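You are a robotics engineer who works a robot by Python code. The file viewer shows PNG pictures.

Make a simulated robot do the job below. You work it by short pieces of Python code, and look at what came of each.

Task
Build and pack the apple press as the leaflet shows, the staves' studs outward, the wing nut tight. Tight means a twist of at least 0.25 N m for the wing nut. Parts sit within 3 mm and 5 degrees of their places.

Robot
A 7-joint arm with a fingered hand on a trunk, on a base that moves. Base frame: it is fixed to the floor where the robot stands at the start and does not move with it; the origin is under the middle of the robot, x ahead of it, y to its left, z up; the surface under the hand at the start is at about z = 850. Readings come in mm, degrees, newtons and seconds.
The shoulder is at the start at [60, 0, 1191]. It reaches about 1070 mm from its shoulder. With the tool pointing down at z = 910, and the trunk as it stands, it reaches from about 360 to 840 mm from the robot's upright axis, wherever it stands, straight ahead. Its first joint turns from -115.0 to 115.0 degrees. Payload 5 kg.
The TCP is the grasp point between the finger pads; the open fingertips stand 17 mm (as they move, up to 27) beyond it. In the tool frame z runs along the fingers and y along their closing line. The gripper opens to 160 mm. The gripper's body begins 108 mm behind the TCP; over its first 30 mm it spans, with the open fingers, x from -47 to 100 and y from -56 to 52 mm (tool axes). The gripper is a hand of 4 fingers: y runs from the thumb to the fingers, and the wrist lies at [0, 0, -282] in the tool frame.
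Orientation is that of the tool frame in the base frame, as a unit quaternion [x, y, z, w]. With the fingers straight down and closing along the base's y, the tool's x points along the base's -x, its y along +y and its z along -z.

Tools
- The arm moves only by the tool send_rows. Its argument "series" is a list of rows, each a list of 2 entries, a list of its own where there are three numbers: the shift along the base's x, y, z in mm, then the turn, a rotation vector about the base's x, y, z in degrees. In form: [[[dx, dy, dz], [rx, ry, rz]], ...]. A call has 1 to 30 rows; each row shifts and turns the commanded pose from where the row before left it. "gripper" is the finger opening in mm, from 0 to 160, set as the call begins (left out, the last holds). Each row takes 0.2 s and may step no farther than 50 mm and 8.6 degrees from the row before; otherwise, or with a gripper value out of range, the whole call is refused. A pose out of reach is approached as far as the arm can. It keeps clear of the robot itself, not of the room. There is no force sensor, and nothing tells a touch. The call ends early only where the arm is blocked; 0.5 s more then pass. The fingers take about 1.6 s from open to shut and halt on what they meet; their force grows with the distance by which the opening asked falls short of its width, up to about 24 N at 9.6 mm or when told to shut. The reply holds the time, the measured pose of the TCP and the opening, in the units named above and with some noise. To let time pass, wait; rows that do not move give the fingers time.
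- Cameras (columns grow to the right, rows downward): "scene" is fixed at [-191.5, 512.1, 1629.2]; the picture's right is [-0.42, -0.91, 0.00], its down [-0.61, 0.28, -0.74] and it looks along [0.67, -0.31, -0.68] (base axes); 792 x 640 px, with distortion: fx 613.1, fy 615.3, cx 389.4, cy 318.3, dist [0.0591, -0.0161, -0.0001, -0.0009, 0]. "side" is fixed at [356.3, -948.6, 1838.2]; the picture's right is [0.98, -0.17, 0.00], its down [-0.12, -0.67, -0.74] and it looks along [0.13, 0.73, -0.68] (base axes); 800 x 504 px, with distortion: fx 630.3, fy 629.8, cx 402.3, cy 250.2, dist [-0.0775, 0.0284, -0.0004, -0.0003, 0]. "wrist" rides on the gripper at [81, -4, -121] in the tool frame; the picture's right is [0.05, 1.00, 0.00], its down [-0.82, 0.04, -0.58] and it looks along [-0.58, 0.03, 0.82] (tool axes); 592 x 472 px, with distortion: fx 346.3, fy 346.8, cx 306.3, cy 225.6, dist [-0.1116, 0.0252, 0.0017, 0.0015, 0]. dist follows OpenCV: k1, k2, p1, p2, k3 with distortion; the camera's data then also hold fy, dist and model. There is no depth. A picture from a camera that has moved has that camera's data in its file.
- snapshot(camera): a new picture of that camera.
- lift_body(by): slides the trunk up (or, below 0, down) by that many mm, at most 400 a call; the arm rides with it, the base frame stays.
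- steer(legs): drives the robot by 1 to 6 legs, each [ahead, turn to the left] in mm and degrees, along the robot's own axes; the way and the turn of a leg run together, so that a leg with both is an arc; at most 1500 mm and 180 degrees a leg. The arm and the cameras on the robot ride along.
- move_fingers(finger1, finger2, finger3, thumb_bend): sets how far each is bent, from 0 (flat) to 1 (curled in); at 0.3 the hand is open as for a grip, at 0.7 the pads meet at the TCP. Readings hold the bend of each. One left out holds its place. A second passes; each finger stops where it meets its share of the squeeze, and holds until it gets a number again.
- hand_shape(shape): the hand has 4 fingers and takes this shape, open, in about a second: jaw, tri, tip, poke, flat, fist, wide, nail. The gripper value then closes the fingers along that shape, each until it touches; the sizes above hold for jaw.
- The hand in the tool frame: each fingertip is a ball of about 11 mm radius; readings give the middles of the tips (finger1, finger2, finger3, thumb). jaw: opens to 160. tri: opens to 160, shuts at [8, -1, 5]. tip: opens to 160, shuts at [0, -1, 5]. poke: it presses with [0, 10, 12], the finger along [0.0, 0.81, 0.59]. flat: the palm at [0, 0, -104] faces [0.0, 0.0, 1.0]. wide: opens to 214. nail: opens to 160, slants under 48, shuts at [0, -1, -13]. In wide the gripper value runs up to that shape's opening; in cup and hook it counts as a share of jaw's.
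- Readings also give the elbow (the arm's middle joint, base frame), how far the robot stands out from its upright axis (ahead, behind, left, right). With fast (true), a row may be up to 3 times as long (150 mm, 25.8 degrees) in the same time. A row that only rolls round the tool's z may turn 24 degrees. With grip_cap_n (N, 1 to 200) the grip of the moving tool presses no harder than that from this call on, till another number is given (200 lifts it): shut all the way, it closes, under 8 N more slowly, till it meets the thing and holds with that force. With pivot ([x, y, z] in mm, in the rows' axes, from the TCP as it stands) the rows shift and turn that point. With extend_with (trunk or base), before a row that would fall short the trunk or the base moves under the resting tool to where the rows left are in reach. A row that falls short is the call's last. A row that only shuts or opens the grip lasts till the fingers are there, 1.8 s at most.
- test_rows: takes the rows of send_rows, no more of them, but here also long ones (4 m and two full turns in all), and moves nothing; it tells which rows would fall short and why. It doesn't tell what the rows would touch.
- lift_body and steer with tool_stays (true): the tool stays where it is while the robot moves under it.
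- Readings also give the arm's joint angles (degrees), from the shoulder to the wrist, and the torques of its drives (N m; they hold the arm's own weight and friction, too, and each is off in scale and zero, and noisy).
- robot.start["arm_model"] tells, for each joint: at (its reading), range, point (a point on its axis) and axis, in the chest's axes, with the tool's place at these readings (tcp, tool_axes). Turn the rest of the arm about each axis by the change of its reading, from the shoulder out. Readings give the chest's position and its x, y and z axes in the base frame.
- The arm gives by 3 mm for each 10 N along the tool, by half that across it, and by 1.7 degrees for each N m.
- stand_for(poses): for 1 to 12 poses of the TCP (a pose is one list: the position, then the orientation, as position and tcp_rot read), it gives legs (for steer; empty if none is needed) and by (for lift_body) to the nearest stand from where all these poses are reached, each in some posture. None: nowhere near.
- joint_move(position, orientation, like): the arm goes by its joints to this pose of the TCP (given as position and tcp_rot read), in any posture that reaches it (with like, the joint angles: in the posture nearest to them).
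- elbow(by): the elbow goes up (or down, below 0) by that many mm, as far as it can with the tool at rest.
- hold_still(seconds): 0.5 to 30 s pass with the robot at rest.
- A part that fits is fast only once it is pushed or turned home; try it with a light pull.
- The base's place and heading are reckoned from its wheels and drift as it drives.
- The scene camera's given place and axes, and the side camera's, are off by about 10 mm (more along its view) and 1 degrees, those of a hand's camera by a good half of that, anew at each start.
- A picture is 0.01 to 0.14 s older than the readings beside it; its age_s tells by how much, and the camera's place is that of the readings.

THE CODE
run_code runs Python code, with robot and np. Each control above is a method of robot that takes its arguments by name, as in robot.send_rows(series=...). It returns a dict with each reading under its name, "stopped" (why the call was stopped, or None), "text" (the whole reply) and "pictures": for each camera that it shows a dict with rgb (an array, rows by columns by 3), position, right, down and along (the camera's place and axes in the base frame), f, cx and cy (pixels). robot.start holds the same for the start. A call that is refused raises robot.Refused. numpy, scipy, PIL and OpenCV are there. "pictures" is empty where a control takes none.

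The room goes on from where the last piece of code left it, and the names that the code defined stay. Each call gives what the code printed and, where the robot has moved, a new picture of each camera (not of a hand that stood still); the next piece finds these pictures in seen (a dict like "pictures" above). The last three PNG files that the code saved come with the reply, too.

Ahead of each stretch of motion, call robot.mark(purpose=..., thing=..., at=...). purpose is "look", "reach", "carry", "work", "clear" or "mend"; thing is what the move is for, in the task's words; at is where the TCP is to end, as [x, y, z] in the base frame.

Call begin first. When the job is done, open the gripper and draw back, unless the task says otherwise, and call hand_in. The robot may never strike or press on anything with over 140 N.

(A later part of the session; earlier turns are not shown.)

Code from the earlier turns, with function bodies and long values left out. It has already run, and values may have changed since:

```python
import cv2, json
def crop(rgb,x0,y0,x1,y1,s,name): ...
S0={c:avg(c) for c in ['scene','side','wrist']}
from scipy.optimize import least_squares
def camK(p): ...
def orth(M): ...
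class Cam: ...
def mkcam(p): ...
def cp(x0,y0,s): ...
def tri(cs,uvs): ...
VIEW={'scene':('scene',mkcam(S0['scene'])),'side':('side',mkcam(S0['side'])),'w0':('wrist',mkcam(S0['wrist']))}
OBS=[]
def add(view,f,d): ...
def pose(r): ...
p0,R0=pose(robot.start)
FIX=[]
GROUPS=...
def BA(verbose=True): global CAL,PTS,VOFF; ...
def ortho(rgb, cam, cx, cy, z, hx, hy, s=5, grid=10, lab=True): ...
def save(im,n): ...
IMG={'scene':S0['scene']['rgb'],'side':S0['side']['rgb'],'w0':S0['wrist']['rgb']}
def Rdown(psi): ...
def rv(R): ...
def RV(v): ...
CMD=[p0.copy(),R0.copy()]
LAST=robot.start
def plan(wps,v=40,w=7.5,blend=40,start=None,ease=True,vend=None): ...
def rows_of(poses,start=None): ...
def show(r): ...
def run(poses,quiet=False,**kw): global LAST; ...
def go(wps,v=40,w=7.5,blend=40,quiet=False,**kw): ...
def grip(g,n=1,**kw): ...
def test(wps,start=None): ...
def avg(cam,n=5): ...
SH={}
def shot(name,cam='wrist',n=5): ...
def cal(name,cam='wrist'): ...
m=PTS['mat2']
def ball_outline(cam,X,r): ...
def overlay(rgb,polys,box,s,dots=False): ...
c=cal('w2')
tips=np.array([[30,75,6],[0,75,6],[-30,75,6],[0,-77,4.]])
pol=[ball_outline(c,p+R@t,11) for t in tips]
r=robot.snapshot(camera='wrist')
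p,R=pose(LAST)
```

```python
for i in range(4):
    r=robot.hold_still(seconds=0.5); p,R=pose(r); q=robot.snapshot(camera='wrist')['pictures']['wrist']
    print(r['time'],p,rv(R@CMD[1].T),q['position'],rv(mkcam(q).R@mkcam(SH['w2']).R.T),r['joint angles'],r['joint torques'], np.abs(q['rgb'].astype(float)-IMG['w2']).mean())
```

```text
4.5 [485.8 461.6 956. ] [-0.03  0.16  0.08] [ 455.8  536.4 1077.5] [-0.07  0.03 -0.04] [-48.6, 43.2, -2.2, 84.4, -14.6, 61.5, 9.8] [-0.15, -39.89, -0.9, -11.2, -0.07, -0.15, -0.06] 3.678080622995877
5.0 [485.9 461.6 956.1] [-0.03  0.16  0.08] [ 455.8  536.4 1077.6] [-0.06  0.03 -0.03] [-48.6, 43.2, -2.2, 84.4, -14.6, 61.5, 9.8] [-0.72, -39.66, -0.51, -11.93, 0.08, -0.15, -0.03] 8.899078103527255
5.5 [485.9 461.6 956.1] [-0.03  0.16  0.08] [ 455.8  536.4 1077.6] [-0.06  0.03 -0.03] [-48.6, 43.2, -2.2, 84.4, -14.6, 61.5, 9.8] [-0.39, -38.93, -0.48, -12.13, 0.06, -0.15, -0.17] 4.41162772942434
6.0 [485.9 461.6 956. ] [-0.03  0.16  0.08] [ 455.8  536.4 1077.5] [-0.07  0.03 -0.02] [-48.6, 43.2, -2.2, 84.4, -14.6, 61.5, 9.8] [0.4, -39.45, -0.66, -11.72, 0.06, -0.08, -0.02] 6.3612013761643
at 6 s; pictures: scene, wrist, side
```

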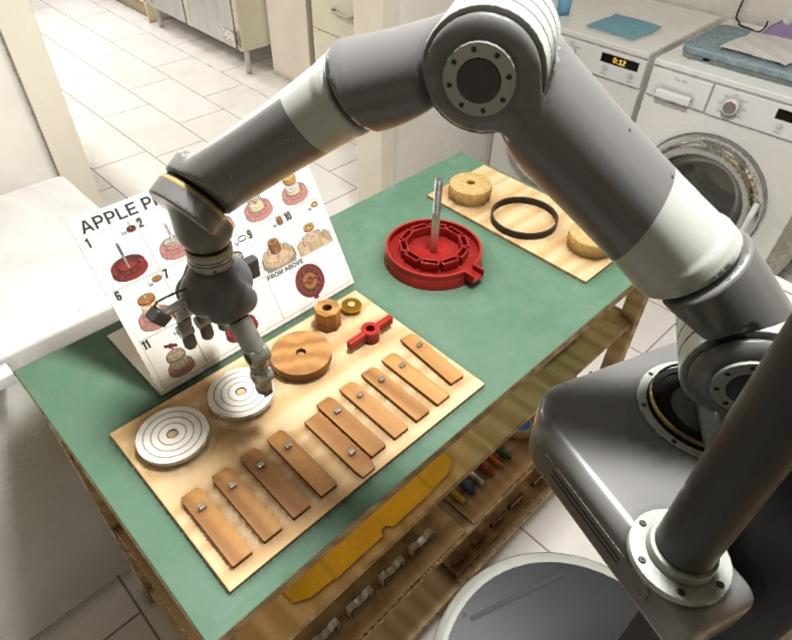

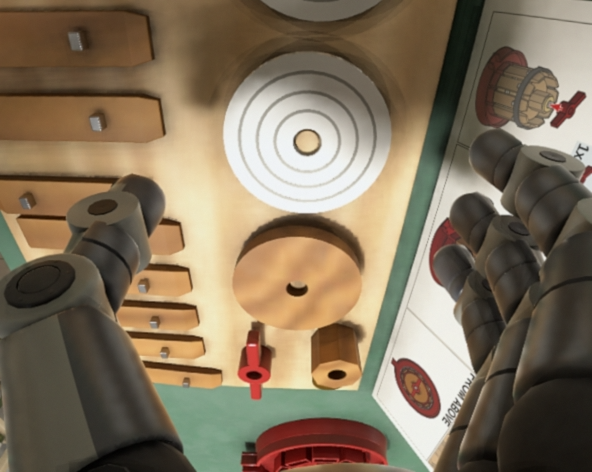

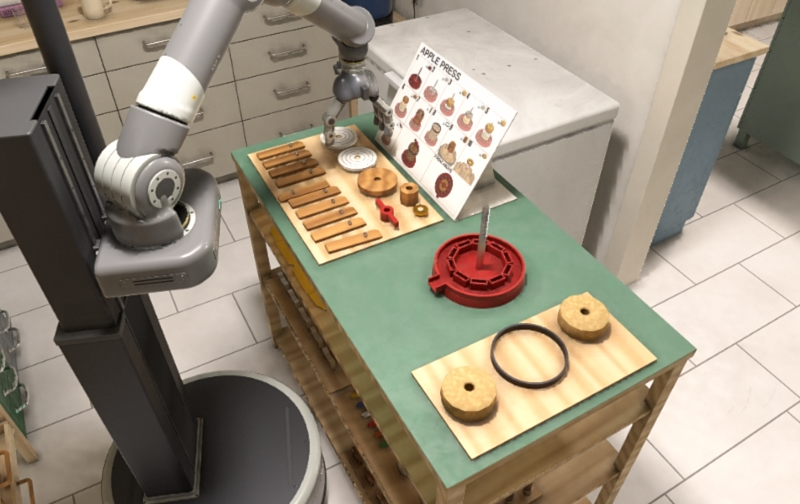

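```python
HE_t=np.array([80.8,-4.2,-121.4])
Rw1=RV([-0.11,0.04,0.31])@Rdown(48); Rw2=RV([0.07,0.09,0.08])@Rdown(19.3)
HE_R=orth(R0.T@mkcam(S0['wrist']).R+Rw1.T@mkcam(SH['w1']).R+Rw2.T@mkcam(SH['w2']).R)
KW,DW=camK(S0['wrist']),S0['wrist']['dist']
def toolpose(pic,p,R):
    c=mkcam(pic); R2=c.R@HE_R.T; p2=c.t-R2@HE_t
    return (p+p2)/2, orth(R+R2)
def wcam(p,R): return Cam(KW,DW,R@HE_R,p+R@HE_t)
TP={}
TP['w0']=toolpose(S0['wrist'],p0,R0); TP['w1']=toolpose(SH['w1'],np.array([490.4,320.4,1055.4]),Rw1); TP['w2']=toolpose(SH['w2'],np.array([486.3,462.1,956.2]),Rw2)
for v in TP: VIEW[v]=('wrist',wcam(*TP[v])); print(v,TP[v][0])
TC0=wcam(np.zeros(3),np.eye(3))
fL=cp(90,110,6); fR=lambda X,Y:cp(420,110,6)(X-660,Y)
BALL=[(tips[0],11,[fR(*a) for a in [(955,270),(965,215),(1000,158),(1060,122),(972,350)]]),
      (tips[1],11,[fR(*a) for a in [(839,630),(850,575),(890,527),(940,502),(860,700)]]),
      (tips[2],11,[fR(*a) for a in [(738,915),(755,865),(800,822),(850,806),(747,975)]]),
      (tips[3],13,[fL(*a) for a in [(453,560),(441,500),(400,445),(340,406),(440,625)]])]
def ballres(e,dr=(0,0)):
    c=TC0.pert(e); r=[]
    for i,(X,rad,uv) in enumerate(BALL):
        v=c.ray(uv); r.append(np.linalg.norm(np.cross(v,X-c.t),axis=1)-rad-dr[i==3])
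    return np.concatenate(r)
def BA(verbose=True):
    global CAL,PTS,VOFF,TC
    names=sorted({o[1] for o in OBS}); ni={n:i for i,n in enumerate(names)}
    wv=[v for v in VIEW if VIEW[v][0]=='wrist']; wi={v:i for i,v in enumerate(wv)}
    X0=[]
    for n in names:
        oo=[o for o in OBS if o[1]==n]
        X0.append(tri([VIEW[o[0]][1] for o in oo],[o[2] for o in oo]) if len(oo)>1 else VIEW[oo[0][0]][1].onz(oo[0][2],860))
    X0=np.array(X0); ci={'scene':0,'side':1,'wrist':2}; nw=len(wv)
    byv={v:[o for o in OBS if o[0]==v] for v in VIEW}
    def unpack(x):
        E=x[:18].reshape(3,6); W=x[18:18+6*nw].reshape(-1,6); X=x[18+6*nw:].reshape(-1,3)
        C={v:(VIEW[v][1].pert(E[ci[VIEW[v][0]]]+(W[wi[v]] if v in wi else 0))) for v in VIEW}
        return E,W,X,C
    def res(x):
        E,W,X,C=unpack(x); r=[]
        for v,oo in byv.items():
            if oo: r.append(((C[v].proj(X[[ni[o[1]] for o in oo]])-np.array([o[2] for o in oo]))/0.35).ravel())
        for v,Xk,uv,sg in FIX: r.append((C[v].proj(Xk)[0]-uv)/sg)
        for g in GROUPS:
            z=np.array([X[ni[n],2] for n in g if n in ni]); r.append((z-z.mean())/0.2)
        r.append((E/np.array([[7,7,12,.7,.7,.7]]*2+[[4,4,6,.4,.4,.4]])).ravel())
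        r.append((W/np.array([.5,.5,.5,.1,.1,.1])).ravel())
        r.append(((X-X0)/300).ravel()); r.append(ballres(E[2])/0.4)
        return np.concatenate(r)
    s=least_squares(res,np.r_[np.zeros(18+6*nw),X0.ravel()],loss='soft_l1',f_scale=2,x_scale='jac')
    E,W,X,C=unpack(s.x); CAL={k:E[i] for k,i in ci.items()}; PTS={n:X[ni[n]] for n in names}; VOFF=C; TC=TC0.pert(E[2])
    cov=np.linalg.inv(s.jac.T@s.jac); sd=np.sqrt(np.diag(cov))
    print('cost',s.cost,len(s.fun)); print(E); print('sd',sd[12:18]); print('W',W); print('ball',ballres(E[2]))
    if verbose:
        for n in names:
            e=[(o[0],np.round(C[o[0]].proj(PTS[n])[0]-o[2],1).tolist()) for o in OBS if o[1]==n]
            print(n,PTS[n],sd[18+6*nw+3*ni[n]:][:3].round(1),[q for q in e if np.abs(q[1]).max()>0.7])
        for v,Xk,uv,sg in FIX: print(v,C[v].proj(Xk)[0]-uv,end='; ')
BA()
```

```text
w0 [ 526.3    83.78 1101.33]
w1 [ 490.82  320.38 1055.46]
w2 [486.67 462.1  956.27]
cost 73.88229499659121 370
[[ -6.41  -1.49 -12.23  -0.35   0.33  -0.96]
 [  4.93   3.78  -1.56  -0.07   0.02  -0.51]
 [ -1.85   0.55  -0.37   0.12   0.24   0.01]]
sd [0.42 0.32 0.35 0.1  0.12 0.1 ]
W [[ 0.08 -0.1  -0.52  0.06  0.06 -0.03]
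 [ 0.09 -0.53 -0.73 -0.06  0.08  0.05]
 [ 0.56  0.61  1.35  0.01 -0.01 -0.13]]
ball [-0.03  0.16  0.36  0.05  0.05 -0.18  0.09  0.01 -0.16 -0.57 -0.1   0.01  0.02 -0.07 -0.31  0.15  0.16 -0.2  -0.43  0.03]
b1FL [498.66 660.53 855.35] [1.2 1.2 0.9] []
b1FR [665.45 190.62 855.51] [0.9 0.7 0.9] [('w2', [-0.7, -0.8])]
b1NL [189.67 551.81 855.4 ] [1.1 1.1 0.9] []
b1NR [354.19  81.31 855.42] [0.8 0.9 0.9] []
b2FL [919.49 -98.03 855.35] [1.7 1.5 0.9] []
b2FR [ 987.1  -296.53  855.4 ] [2.3 2.1 0.9] []
b2NL [ 505.73 -243.92  855.35] [1.3 1.5 0.9] []
b2NR [ 575.35 -440.11  855.4 ] [1.7 2.  0.9] []
block [593.83 273.47 898.29] [0.6 0.6 0.8] []
cakeF [ 870.38 -184.5   896.58] [1.7 1.6 1.1] []
cakeN [ 596.24 -322.58  896.52] [1.5 1.7 1.1] []
lfR [689.28 183.27 854.61] [0.9 0.8 1. ] []
mat1 [445.73 573.71 874.04] [1.  1.  1.1] []
mat2 [485.77 460.87 874.03] [0.6 0.6 1. ] []
nut [528.56 216.91 882.47] [0.6 0.6 0.8] []
plate [524.31 347.41 880.42] [0.6 0.5 0.9] []
s1 [309.71 559.39 871.82] [1.  1.  0.9] []
s10 [467.92 148.85 871.82] [0.6 0.6 0.8] []
s2 [325.87 514.14 871.85] [0.9 0.9 0.9] []
s3 [341.42 468.46 871.85] [0.7 0.7 0.8] []
s4 [357.31 422.77 871.91] [0.7 0.7 0.8] []
s5 [308.09 340.76 871.88] [0.7 0.7 0.8] []
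s6 [388.9  332.44 871.89] [0.8 0.8 0.9] []
s7 [405.21 287.48 871.86] [0.6 0.6 0.8] []
s8 [420.95 242.29 871.82] [0.6 0.6 0.8] []
s9 [436.65 196.73 871.84] [0.6 0.7 0.8] []
spT [ 700.88    0.75 1042.32] [1.4 0.9 1. ] [('scene', [0.2, -1.3]), ('side', [-0.4, 2.1])]
spoutL [582.22 -27.11 879.65] [0.9 1.  1. ] []
spoutR [593.51 -56.25 879.77] [1. 1. 1.] [('scene', [-0.1, 1.0]), ('side', [1.0, -0.2])]
washer [612.16 219.69 871.95] [0.7 0.6 1. ] []
scene [ 0.04 -0.39]; scene [ 0.92 -0.14]; scene [ 1.09 -0.11]; scene [-0.57 -1.06]; side [-1.34 -2.48];
at 6 s; pictures: none, as the robot has not moved
```

```python
def circ(c,r,n=72,a0=0,a1=360,R=None):
    t=np.radians(np.linspace(a0,a1,n)); P=np.c_[r*np.cos(t),r*np.sin(t),0*t]
    return np.array(c)+(P if R is None else P@R.T)
def rod_edges(cam,c,r,z0,z1):
    d=np.array([c[0],c[1]])-cam.t[:2]; d/=np.linalg.norm(d); n=np.array([-d[1],d[0]])
    zs=np.linspace(z0,z1,20)
    return [cam.proj(np.c_[np.tile(np.array(c[:2])+s*r*n,(20,1)),zs]) for s in(1,-1)]
def sockets(c,z,th0,ri=57.2,ro=66.8,hw=15.3):
    out=[]
    for k in range(10):
        a=np.radians(th0+36*k); n=np.array([np.cos(a),np.sin(a),0]); t=np.array([-n[1],n[0],0])
        out.append(np.array([np.array([c[0],c[1],z])+n*r+t*w for r,w in[(ri,-hw),(ri,hw),(ro,hw),(ro,-hw),(ri,-hw)]]))
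    return out
sc=shot('scene1','scene'); 
ims=[]
for v,im in [('w0','w0'),('w1','w1'),('scene','scene1'),('side','side')]:
    ims.append(ortho(IMG[im],VOFF[v],701,1,891,80,80,4.5))
save(np.vstack([np.hstack(ims[:2]),np.hstack(ims[2:])]),'a.png')
save(ortho(IMG['w2'],VOFF['w2'],486,461,874,65,65,7),'b.png')
```

```text
at 6 s; pictures: a.png, b.png
```

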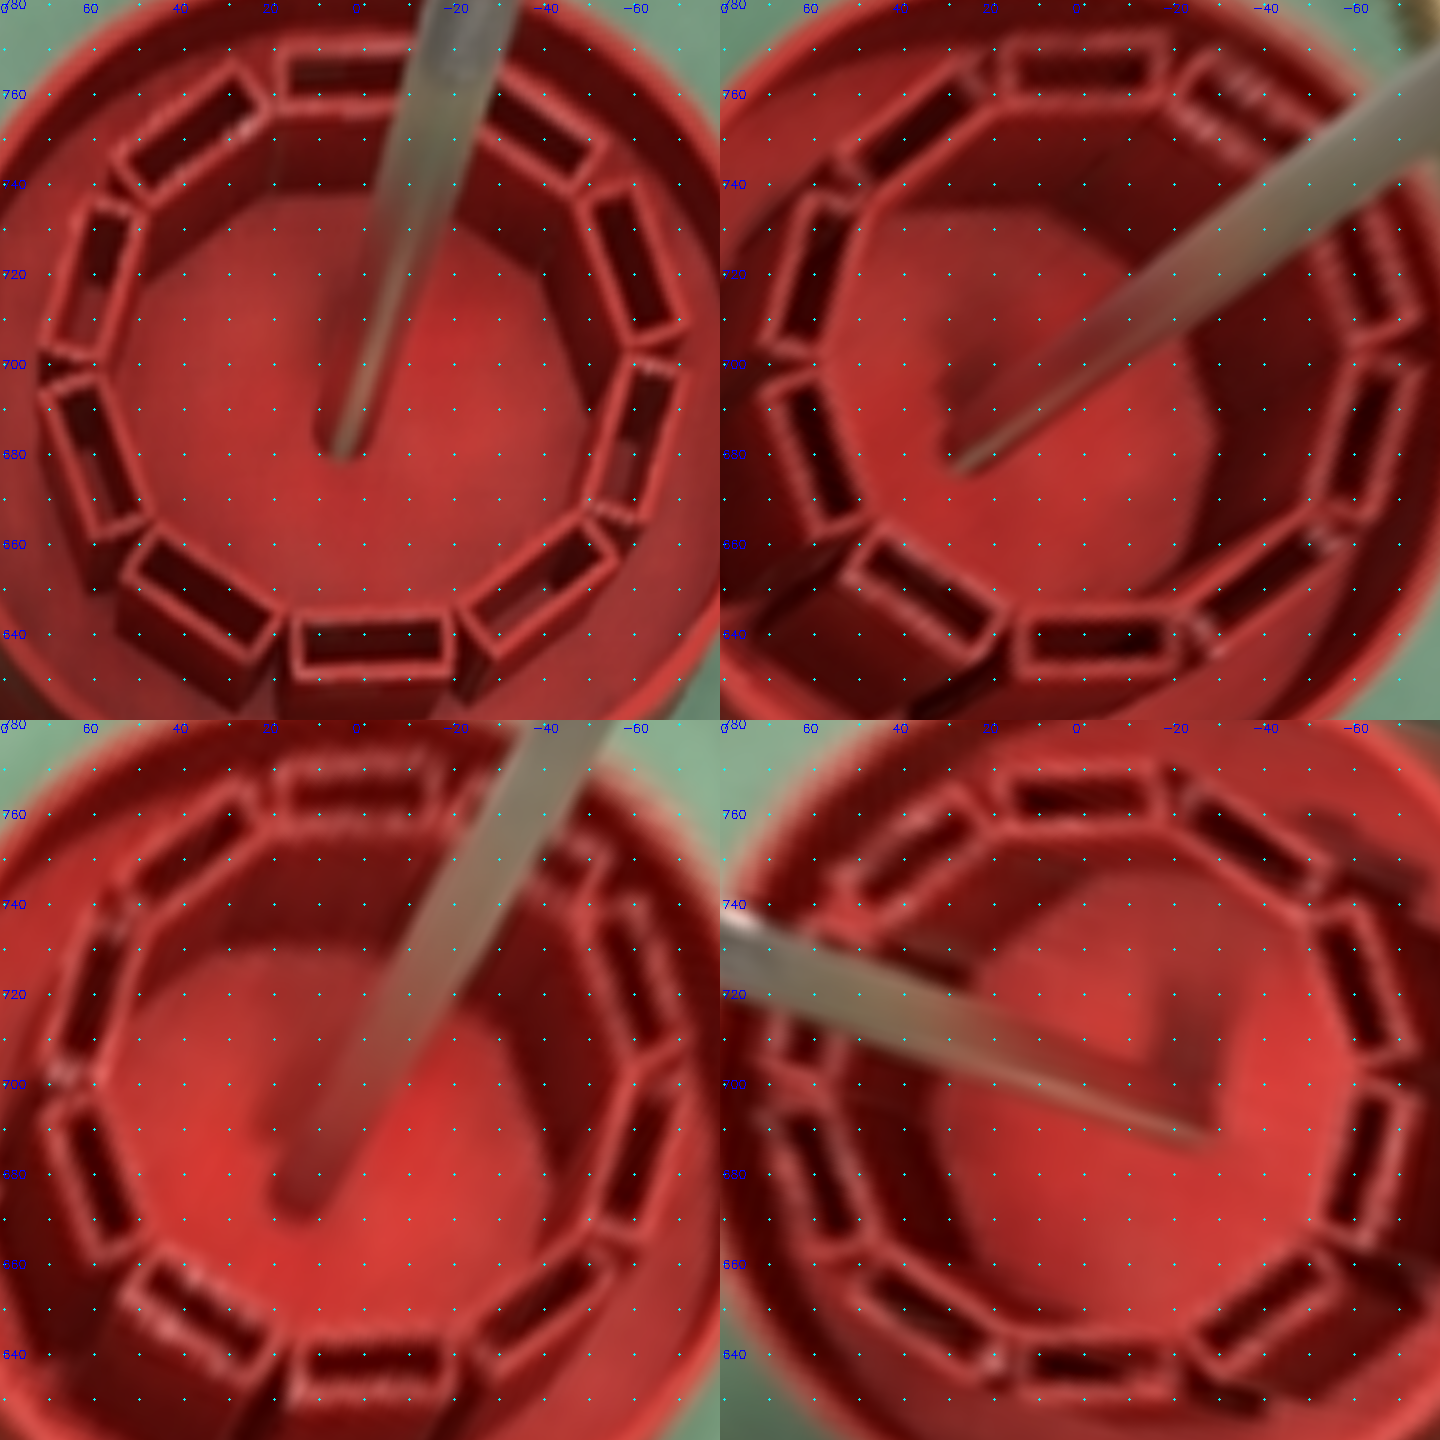

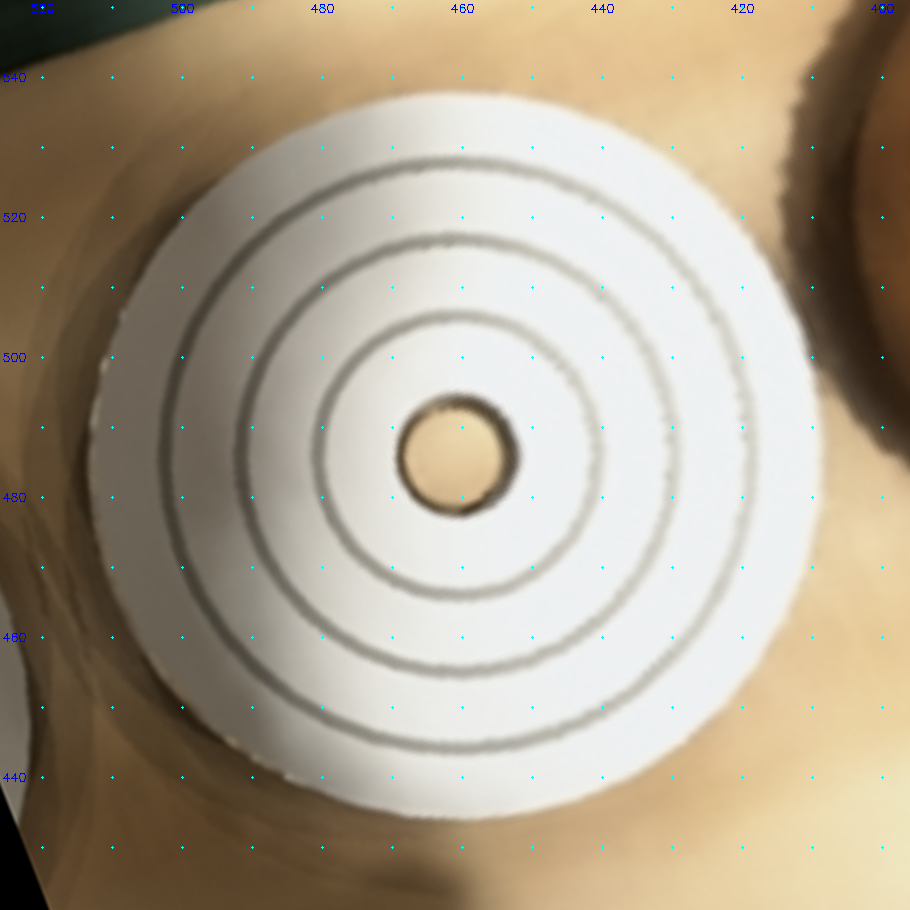

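```python
go([((486.5,460.8,877.5),None)],v=30,gripper=122)
grip(0,1,grip_cap_n=10)
shot('g1'); TP['g1']=toolpose(SH['g1'],*pose(LAST))
robot.mark(purpose='carry',thing='first drain mat',at=[701,0,941])
go([((486.5,460.8,915),None)],v=15)
```

```text
t 7.4 stop None p [486.7 460.  877.9] err [ 0.2 -0.8  0.4] [-0.05  0.32  0.08] gap 119.8 
  J [-49.2, 50.1, -3.0, 84.8, -10.6, 52.9, 11.5] T [-0.73, -39.81, -0.55, -11.2, -0.06, -0.21, 0.03] tips [[30.3, 71.2, 6.7], [0.2, 71.5, 7.1], [-30.8, 71.0, 7.1], [0.1, -72.7, 4.2]]
t 9.3 stop None p [486.7 460.5 878.1] err [ 0.2 -0.3  0.6] [-0.05  0.32  0.08] gap 89.9 
  J [-49.2, 50.1, -3.0, 84.8, -10.6, 52.9, 11.5] T [-0.53, -40.27, -1.26, -10.1, 0.03, 0.02, 0.05] tips [[30.5, 50.2, 6.0], [0.1, 58.0, 6.3], [-29.8, 49.2, 6.1], [-0.3, -64.1, 4.3]]
t 10.8 stop None p [486.5 462.8 914.4] err [ 0.   2.  -0.6] [-0.05  0.32  0.08] gap 87.2 
  J [-49.3, 46.7, -3.3, 84.9, -11.8, 56.8, 10.4] T [-0.68, -41.42, -0.75, -12.27, -0.04, 0.06, -0.07] tips [[30.5, 50.2, 6.0], [0.4, 57.1, 6.3], [-30.3, 46.8, 5.5], [-0.2, -61.5, 3.9]]
at 11 s; pictures: scene, wrist, side
```

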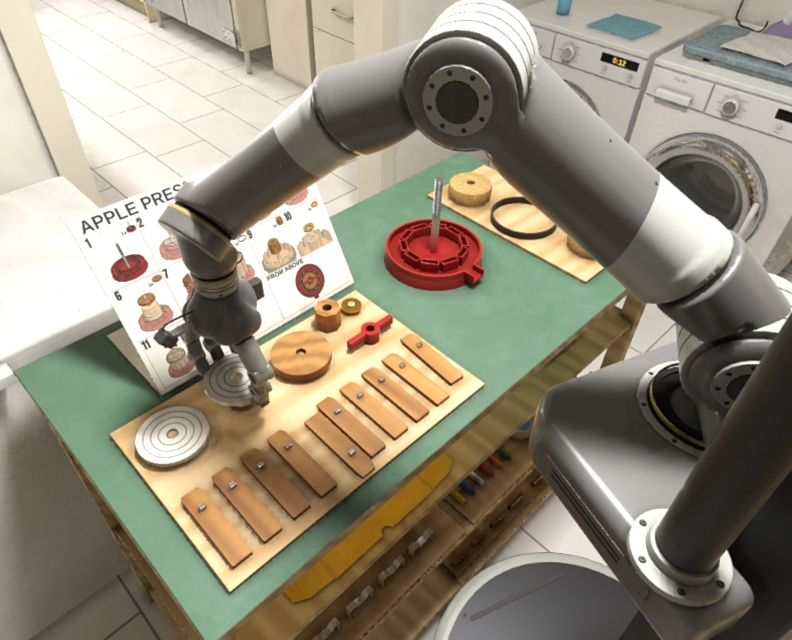

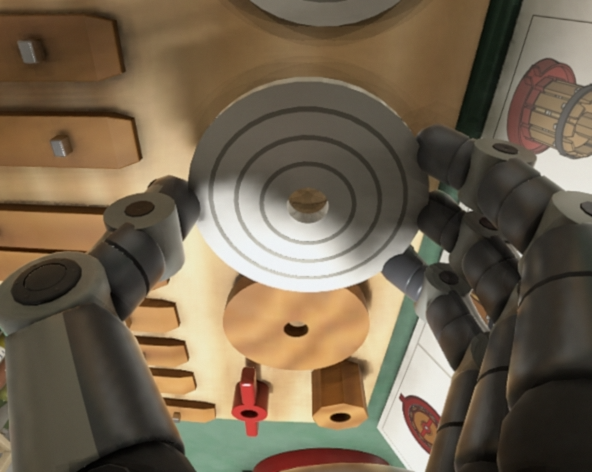

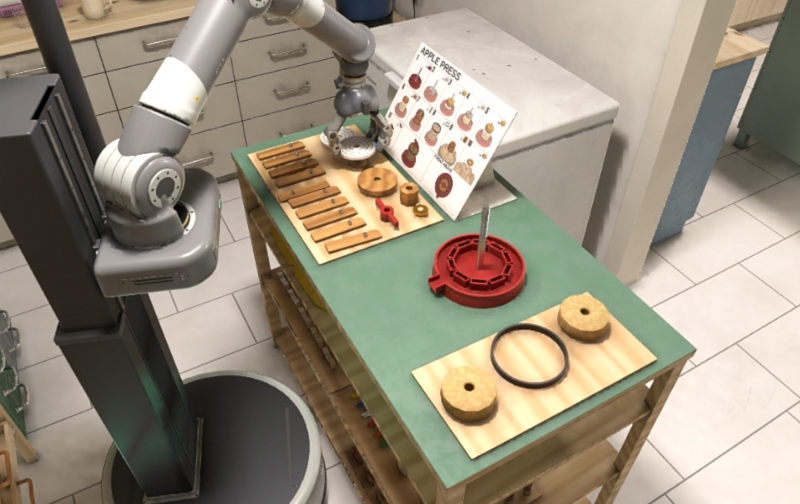

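```python
from scipy.ndimage import map_coordinates, gaussian_filter
shot('g2'); TP['g2']=toolpose(SH['g2'],*pose(LAST))
sc=shot('sc2','scene'); sd=shot('sd2','side')
save(np.hstack([overlay(IMG['g1'],[],(150,50,480,320),2.6),overlay(IMG['g2'],[],(150,50,480,320),2.6)]),'a.png')
save(np.hstack([overlay(IMG['sc2'],[],(170,320,300,430),7),overlay(IMG['sd2'],[],(300,90,420,200),7)]),'b.png')
```

```text
at 11 s; pictures: a.png, b.png
```

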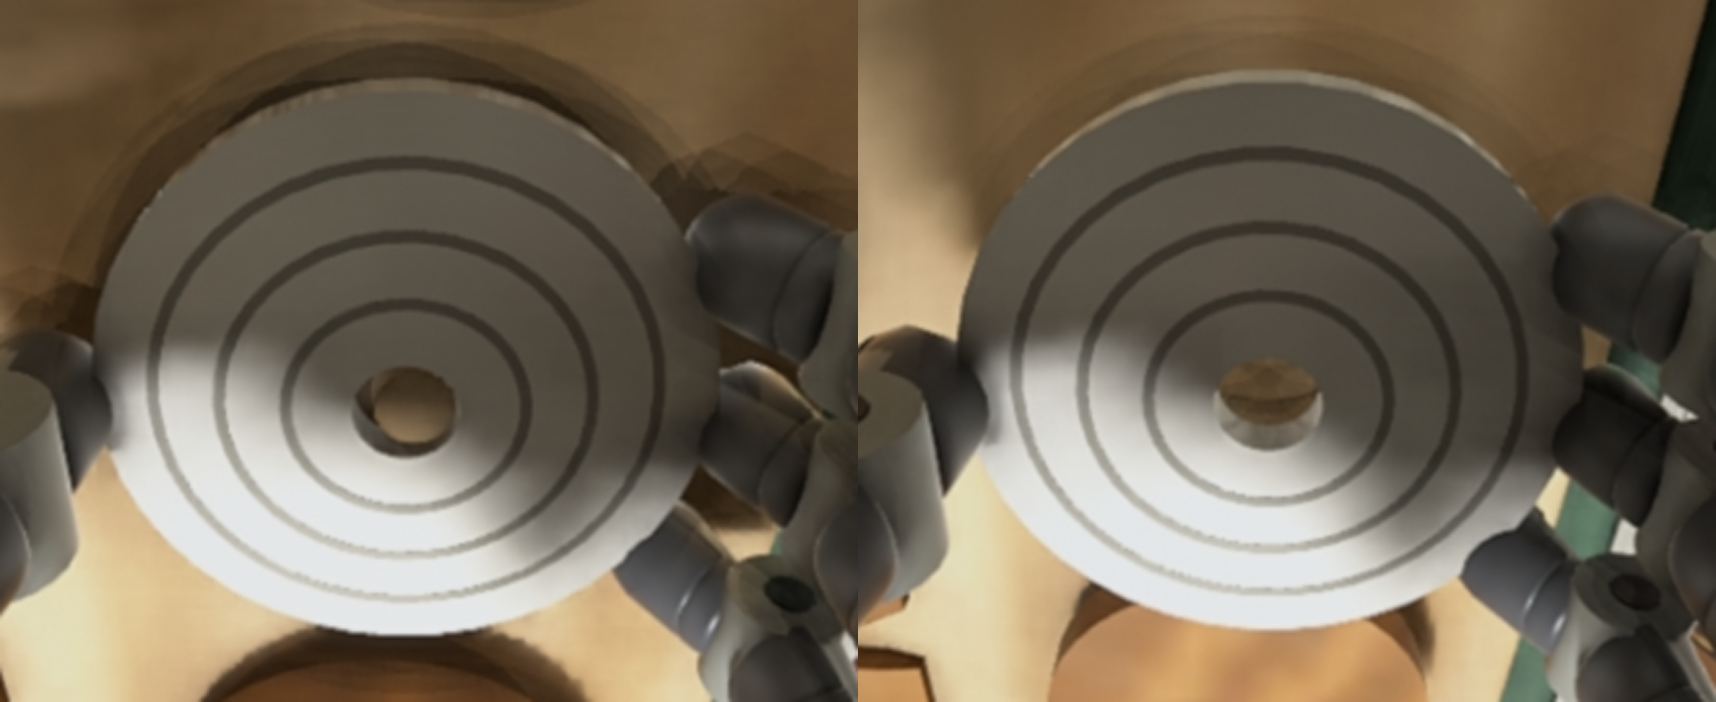

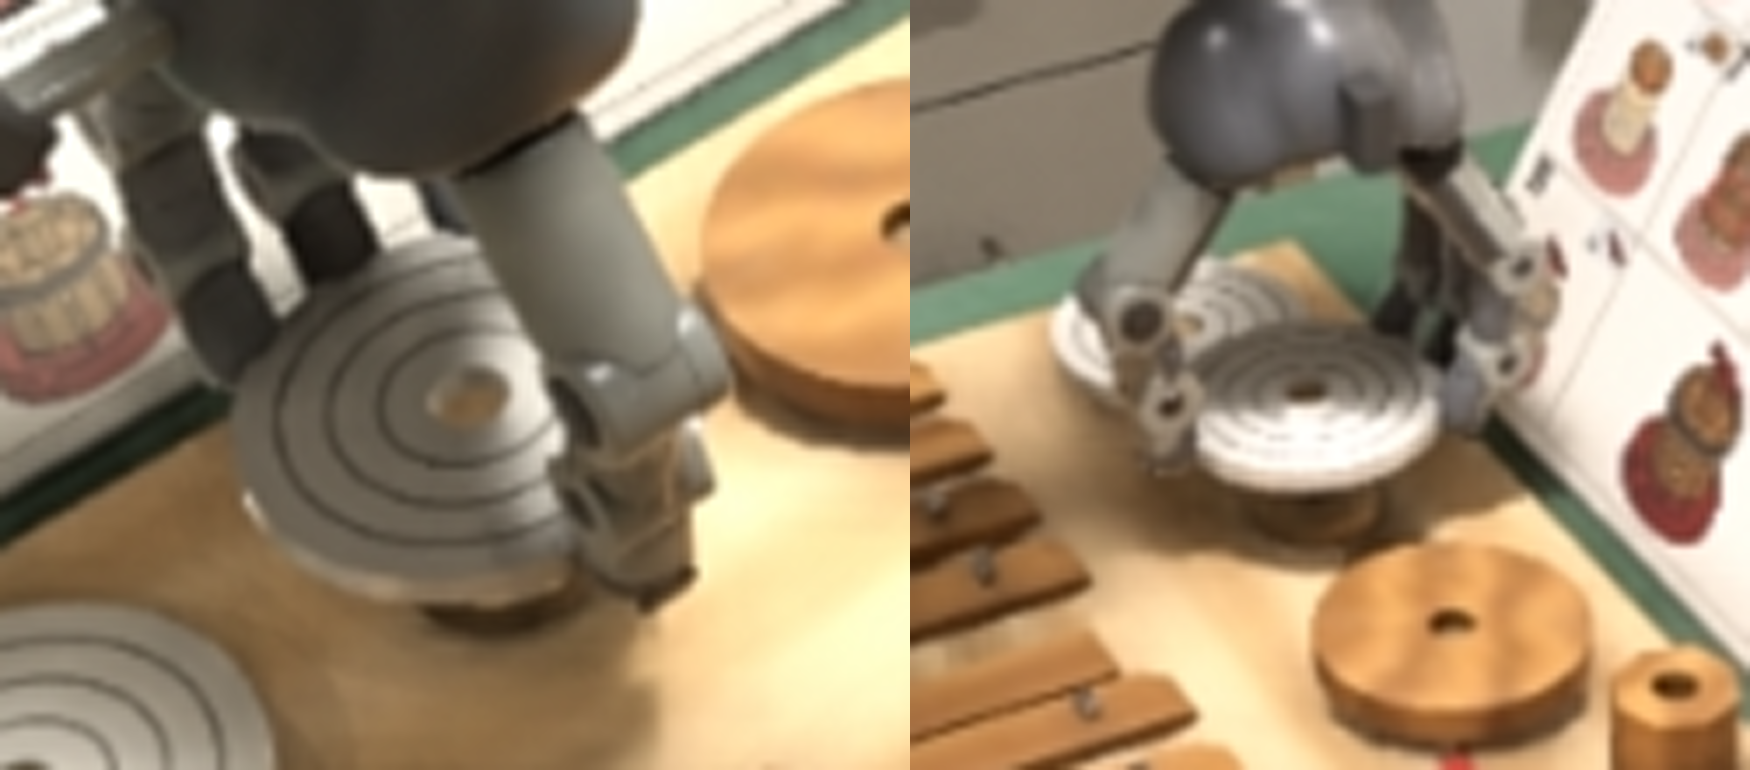

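```python
def profile_search(rgb,uv,nrm,mode,rng=4,sig=0.6,ch=None):
    g=rgb.astype(np.float32); ts=np.arange(-rng,rng+.01,0.1)
    P=uv[:,None,:]+ts[None,:,None]*nrm[:,None,:]
    pr=np.stack([map_coordinates(gaussian_filter(g[...,k],sig),[P[...,1],P[...,0]],order=3,mode='nearest') for k in range(3)],-1)
    if mode=='dark':
        m=pr.mean(-1); sc=-(m-np.linspace(m[:,0],m[:,-1],len(ts)).T)
    else:
        d=np.gradient(pr,axis=1)*10
        sc=np.linalg.norm(d,axis=-1) if mode=='edge' else (d@np.array(ch if ch is not None else [1,1,1.]))*(1 if mode=='up' else -1)
    i=sc.argmax(1); q=sc.max(1); ok=(i>1)&(i<len(ts)-2)&(uv[:,0]>3)&(uv[:,1]>3)&(uv[:,0]<rgb.shape[1]-4)&(uv[:,1]<rgb.shape[0]-4)
    return uv+ts[i][:,None]*nrm,q,ok
def fitmodel(model,x0,iters=(6,3,2),thr=4,prior=None,verbose=True):
    """model(x)-> list of (rgb,cam,pts3d,mode)"""
    x=np.array(x0,float)
    for rng in iters:
        T=[]
        for rgb,cam,P,mode in model(x):
            uv=cam.proj(P); t=np.gradient(uv,axis=0); t/=np.linalg.norm(t,axis=1)[:,None]+1e-9; n=np.c_[t[:,1],-t[:,0]]
            m,q,ok=profile_search(rgb,uv,n,mode,rng); ok&=q>thr; T.append((m,n,ok))
        def res(x):
            r=[((cam.proj(P)-m)*n).sum(1)[ok] for (rgb,cam,P,mode),(m,n,ok) in zip(model(x),T)]
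            if prior is not None: r.append((x-np.array(x0))/np.array(prior)*0.3)
            return np.concatenate(r)
        s=least_squares(res,x,loss='cauchy',f_scale=0.4); x=s.x
    if verbose: print('fit',x,'n',len(s.fun),'med',np.median(np.abs(s.fun)).round(2))
    return x
def matmodel(rgb,cam):
    return lambda x:[(rgb,cam,circ(x[:3],r,60,R=RV([x[3],x[4],0])),'dark') for r in RR]
x=fitmodel(lambda x:[(IMG['w2'],VOFF['w2'],circ([x[0],x[1],874],r,60),'dark') for r in x[2:]],[486,461,20,31,42]); RR=x[2:]
for g in['g1','g2']:
    x=fitmodel(matmodel(IMG[g],TC),[0,-2,4,0,0],iters=(10,5,3,2))
```

```text
fit [485.87 460.6   19.91  30.87  41.86] n 180 med 0.01
fit [ 0.63 -1.81  4.26 -0.41  0.  ] n 180 med 0.11
fit [ 1.68 -1.14  5.28 -1.48 -0.67] n 180 med 0.11
at 11 s; pictures: none, as the robot has not moved
```

```python
def wshot(name):
    shot(name); TP[name]=toolpose(SH[name],*pose(LAST)); return TP[name]
def wc(name):
    p,R=TP[name]; return Cam(KW,DW,R@TC.R,p+R@TC.t)
go([((500,430,1010),None),((655,130,1072),None)],blend=80)
wshot('w3'); c=wc('w3')
pol=rod_edges(c,[701,0],7,870,1040)+[c.proj(circ([701,0,1042.3],5))]+[c.proj(s) for s in sockets([701,0],891.5,1.2)]
save(overlay(IMG['w3'],pol,(180,200,420,400),6,True),'a.png')
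x=fitmodel(matmodel(IMG['w3'],TC),[1.7,-1,5,0,0],iters=(10,5,3,2))
```

```text
t 13.9 stop None p [ 655.4  131.1 1074.1] err [0.4 1.1 2.1] [0.04 0.25 0.24] gap 87.3 
  J [-17.3, 32.7, -7.2, 84.1, -16.6, 75.0, -31.1] T [-0.43, -35.8, -1.71, -12.94, -0.07, -0.25, -0.13] tips [[30.5, 50.2, 6.0], [0.4, 57.1, 6.3], [-30.3, 46.8, 5.5], [-0.2, -61.5, 3.9]]
fit [ 2.06 -1.13  4.79 -1.16 -0.9 ] n 180 med 0.1
at 14 s; pictures: scene, wrist, side, a.png
```

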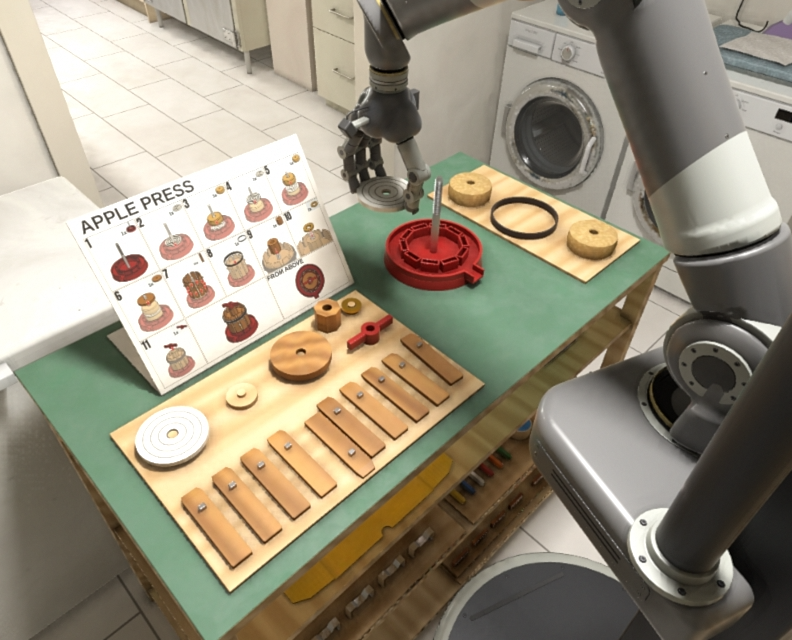

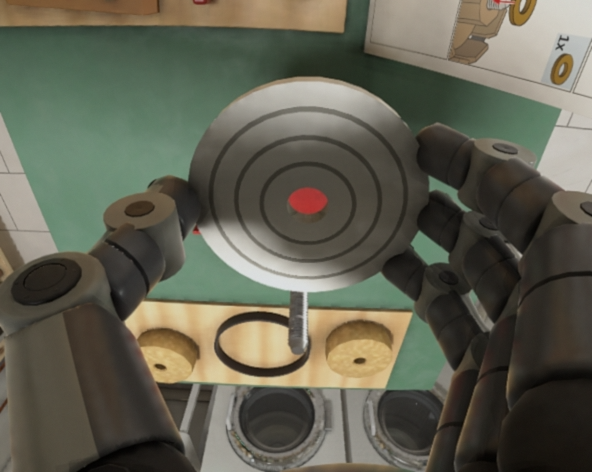

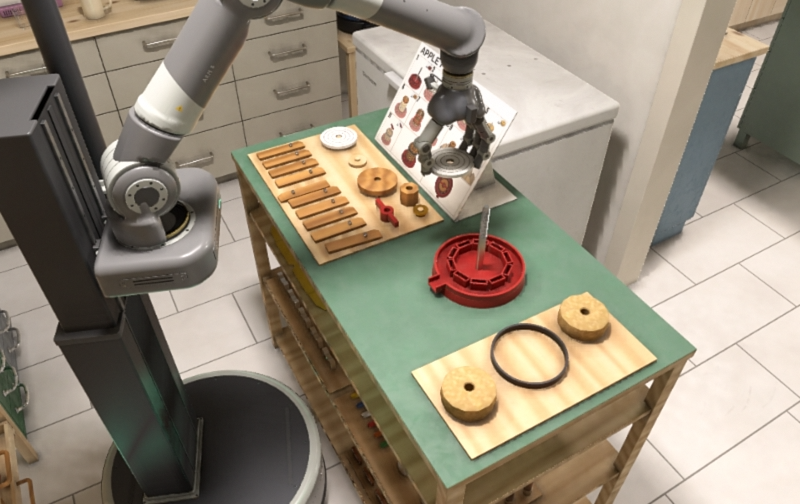

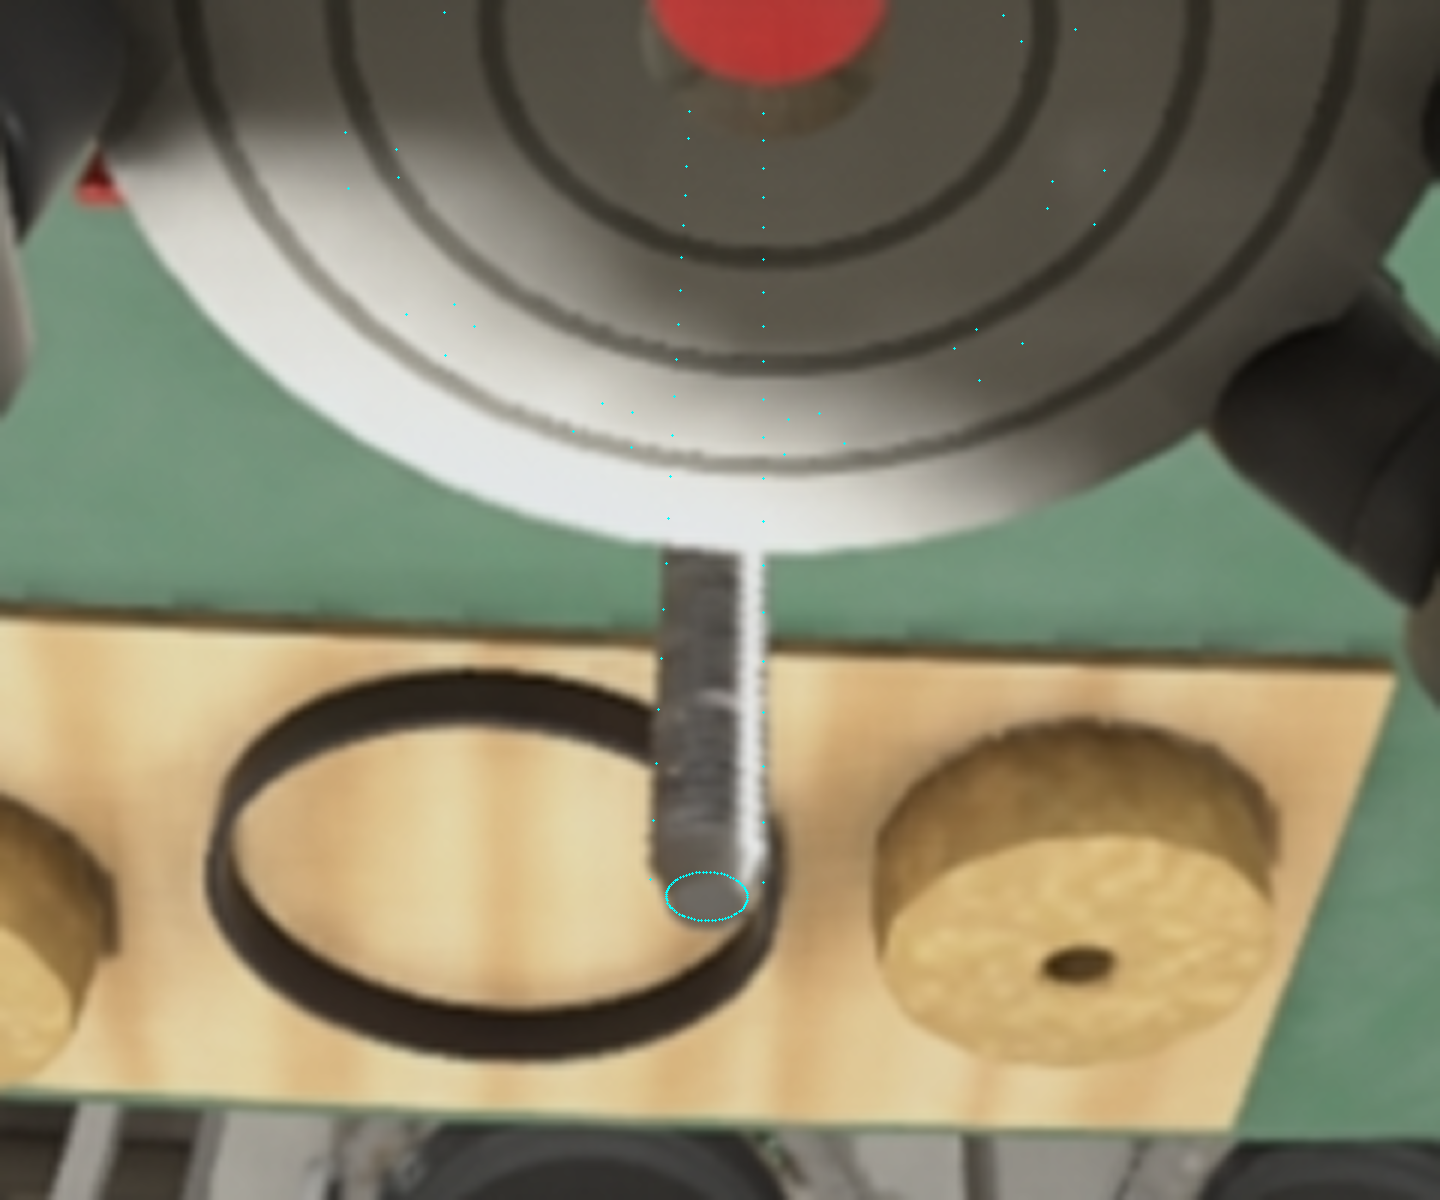

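```python
VIEW['w3']=('wrist',wcam(*TP['w3']))
add('w3',cp(180,200,6),dict(spT=(707,903),cakeF=(1078,964),b2FL=(1396,677)))
OBS[:]=[o for o in OBS if not(o[1]=='spT' and o[0] in('scene','side'))]
BA(False); print(PTS['spT'],PTS['cakeF'],PTS['cakeN'],PTS['b1FR'])
SP=np.array([701,0.,1043])
hole=np.array([2.0,-1.1,12.8])
R=CMD[1]; tgt=SP+[0,0,3]-R@hole
print(tgt)
go([(tgt+[0,0,12],None),(tgt,None)],v=30,blend=15)
wshot('w4'); c=wc('w4')
pol=[c.proj(circ(SP,4.3))]
save(overlay(IMG['w4'],pol,(250,150,370,260),9,True),'a.png')
x=fitmodel(matmodel(IMG['w4'],TC),[1.7,-1,5,0,0],iters=(10,5,3,2))
```

```text
cost 60.54845304610555 378
[[ -7.1   -0.32 -10.98  -0.29   0.36  -0.94]
 [  4.95  -0.37  -4.12  -0.23   0.03  -0.45]
 [ -2.07   0.48  -0.45   0.11   0.3    0.04]]
sd [0.4  0.31 0.35 0.09 0.12 0.09]
W [[-0.14 -0.1  -0.82  0.02  0.01 -0.01]
 [ 0.08 -0.41 -0.7  -0.07  0.07  0.06]
 [ 0.64  0.72  1.4   0.01 -0.01 -0.13]
 [ 0.08 -0.32 -0.    0.05  0.04 -0.03]]
ball [-0.04  0.16  0.38  0.09  0.02 -0.19  0.09  0.02 -0.14 -0.58 -0.11 -0.01  0.   -0.07 -0.31  0.09  0.13 -0.19 -0.39 -0.05]
[ 701.5    -0.24 1042.26] [ 870.96 -184.56  896.23] [ 596.59 -322.41  896.21] [665.76 190.5  855.49]
[ 702.7    -1.52 1058.8 ]
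t 15.6 stop None p [ 703.2   -1.6 1058.7] err [ 0.5  -0.08 -0.1 ] [-0.05  0.32  0.08] gap 87.2 
  J [-5.1, 38.5, -8.0, 76.6, -16.3, 77.3, -44.7] T [-0.24, -39.93, -2.02, -13.14, 0.14, -0.16, -0.05] tips [[30.5, 50.2, 6.0], [0.4, 57.1, 6.3], [-30.3, 46.8, 5.5], [-0.2, -61.5, 3.9]]
fit [ 2.17 -1.16  4.73 -1.18 -0.9 ] n 180 med 0.09
at 16 s; pictures: scene, wrist, side, a.png
```

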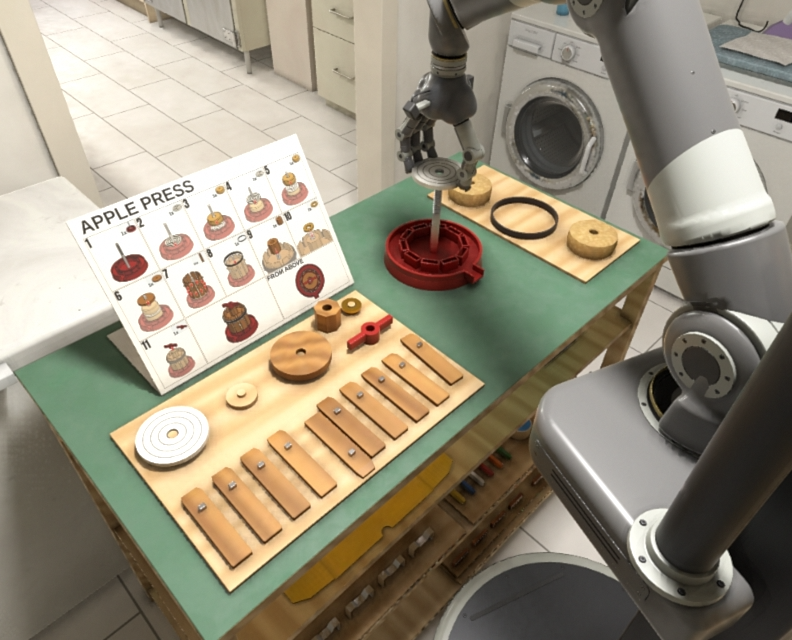

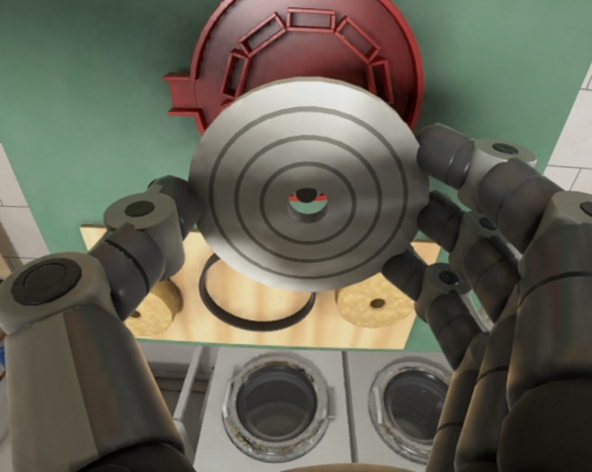

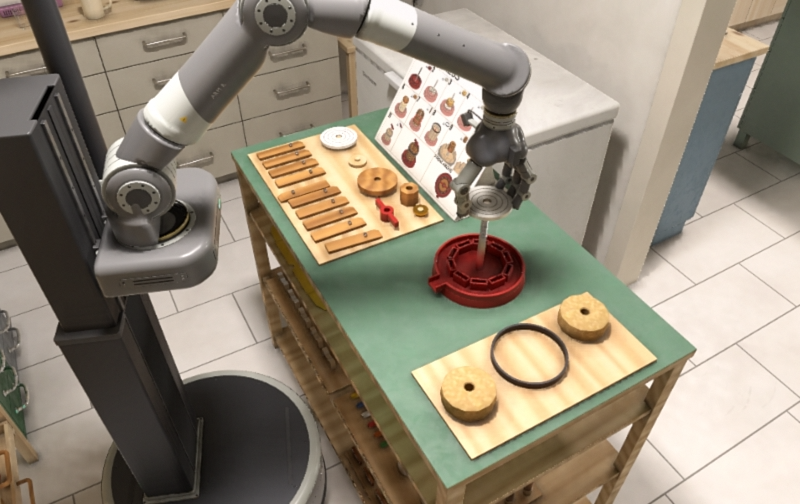

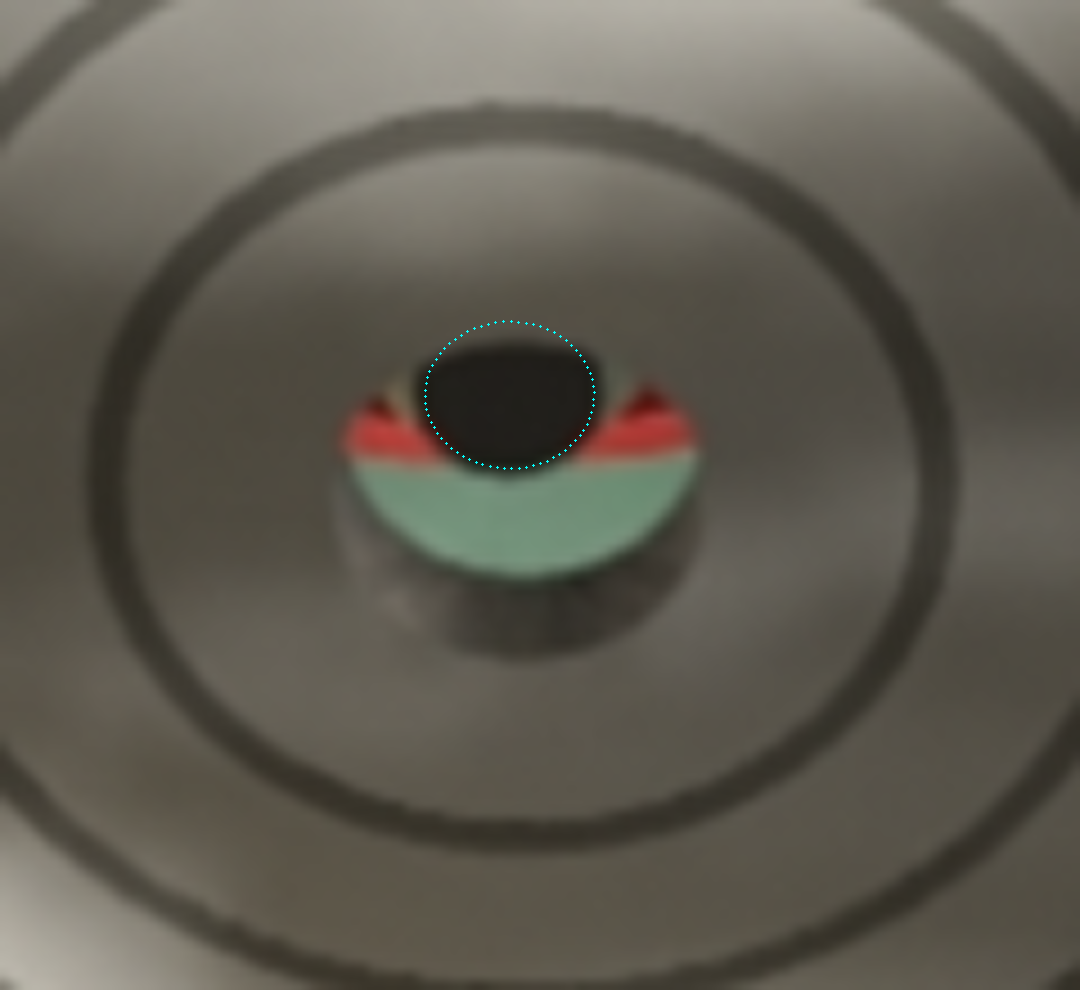

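```python
x,y=CMD[0][:2]
go([((x,y,1030),None)],v=12)
wshot('w5'); m=fitmodel(matmodel(IMG['w5'],TC),[1.7,-1,5,0,0],iters=(10,5,3,2))
if abs(m[2]-4.7)<1.5 and np.hypot(m[3],m[4])<4:
    go([((x,y,944),None)],v=25)
    wshot('w6'); m=fitmodel(matmodel(IMG['w6'],TC),[1.7,-1,5,0,0],iters=(10,5,3,2))
```

```text
t 17.0 stop None p [ 703.1   -0.7 1029.6] err [ 0.4   0.82 -0.4 ] [-0.05  0.32  0.08] gap 87.2 
  J [-6.1, 40.3, -9.5, 78.1, -13.6, 73.4, -44.3] T [-0.66, -39.78, -1.56, -12.98, 0.11, -0.21, -0.08] tips [[30.5, 50.2, 6.0], [0.4, 57.1, 6.3], [-30.3, 46.8, 5.5], [-0.2, -61.5, 3.9]]
fit [ 2.18 -1.16  4.68 -1.14 -0.89] n 180 med 0.09
t 18.6 stop None p [703.1  -0.7 944.2] err [0.4  0.82 0.2 ] [-0.05  0.32  0.08] gap 87.2 
  J [-5.3, 46.4, -8.2, 80.8, -9.6, 62.6, -41.2] T [-0.48, -41.4, -1.86, -12.19, 0.11, -0.07, -0.04] tips [[30.5, 50.2, 6.0], [0.4, 57.1, 6.3], [-30.3, 46.8, 5.5], [-0.2, -61.5, 3.9]]
fit [ 2.14 -1.14  4.78 -1.13 -1.03] n 160 med 0.1
at 19 s; pictures: scene, wrist, side
```

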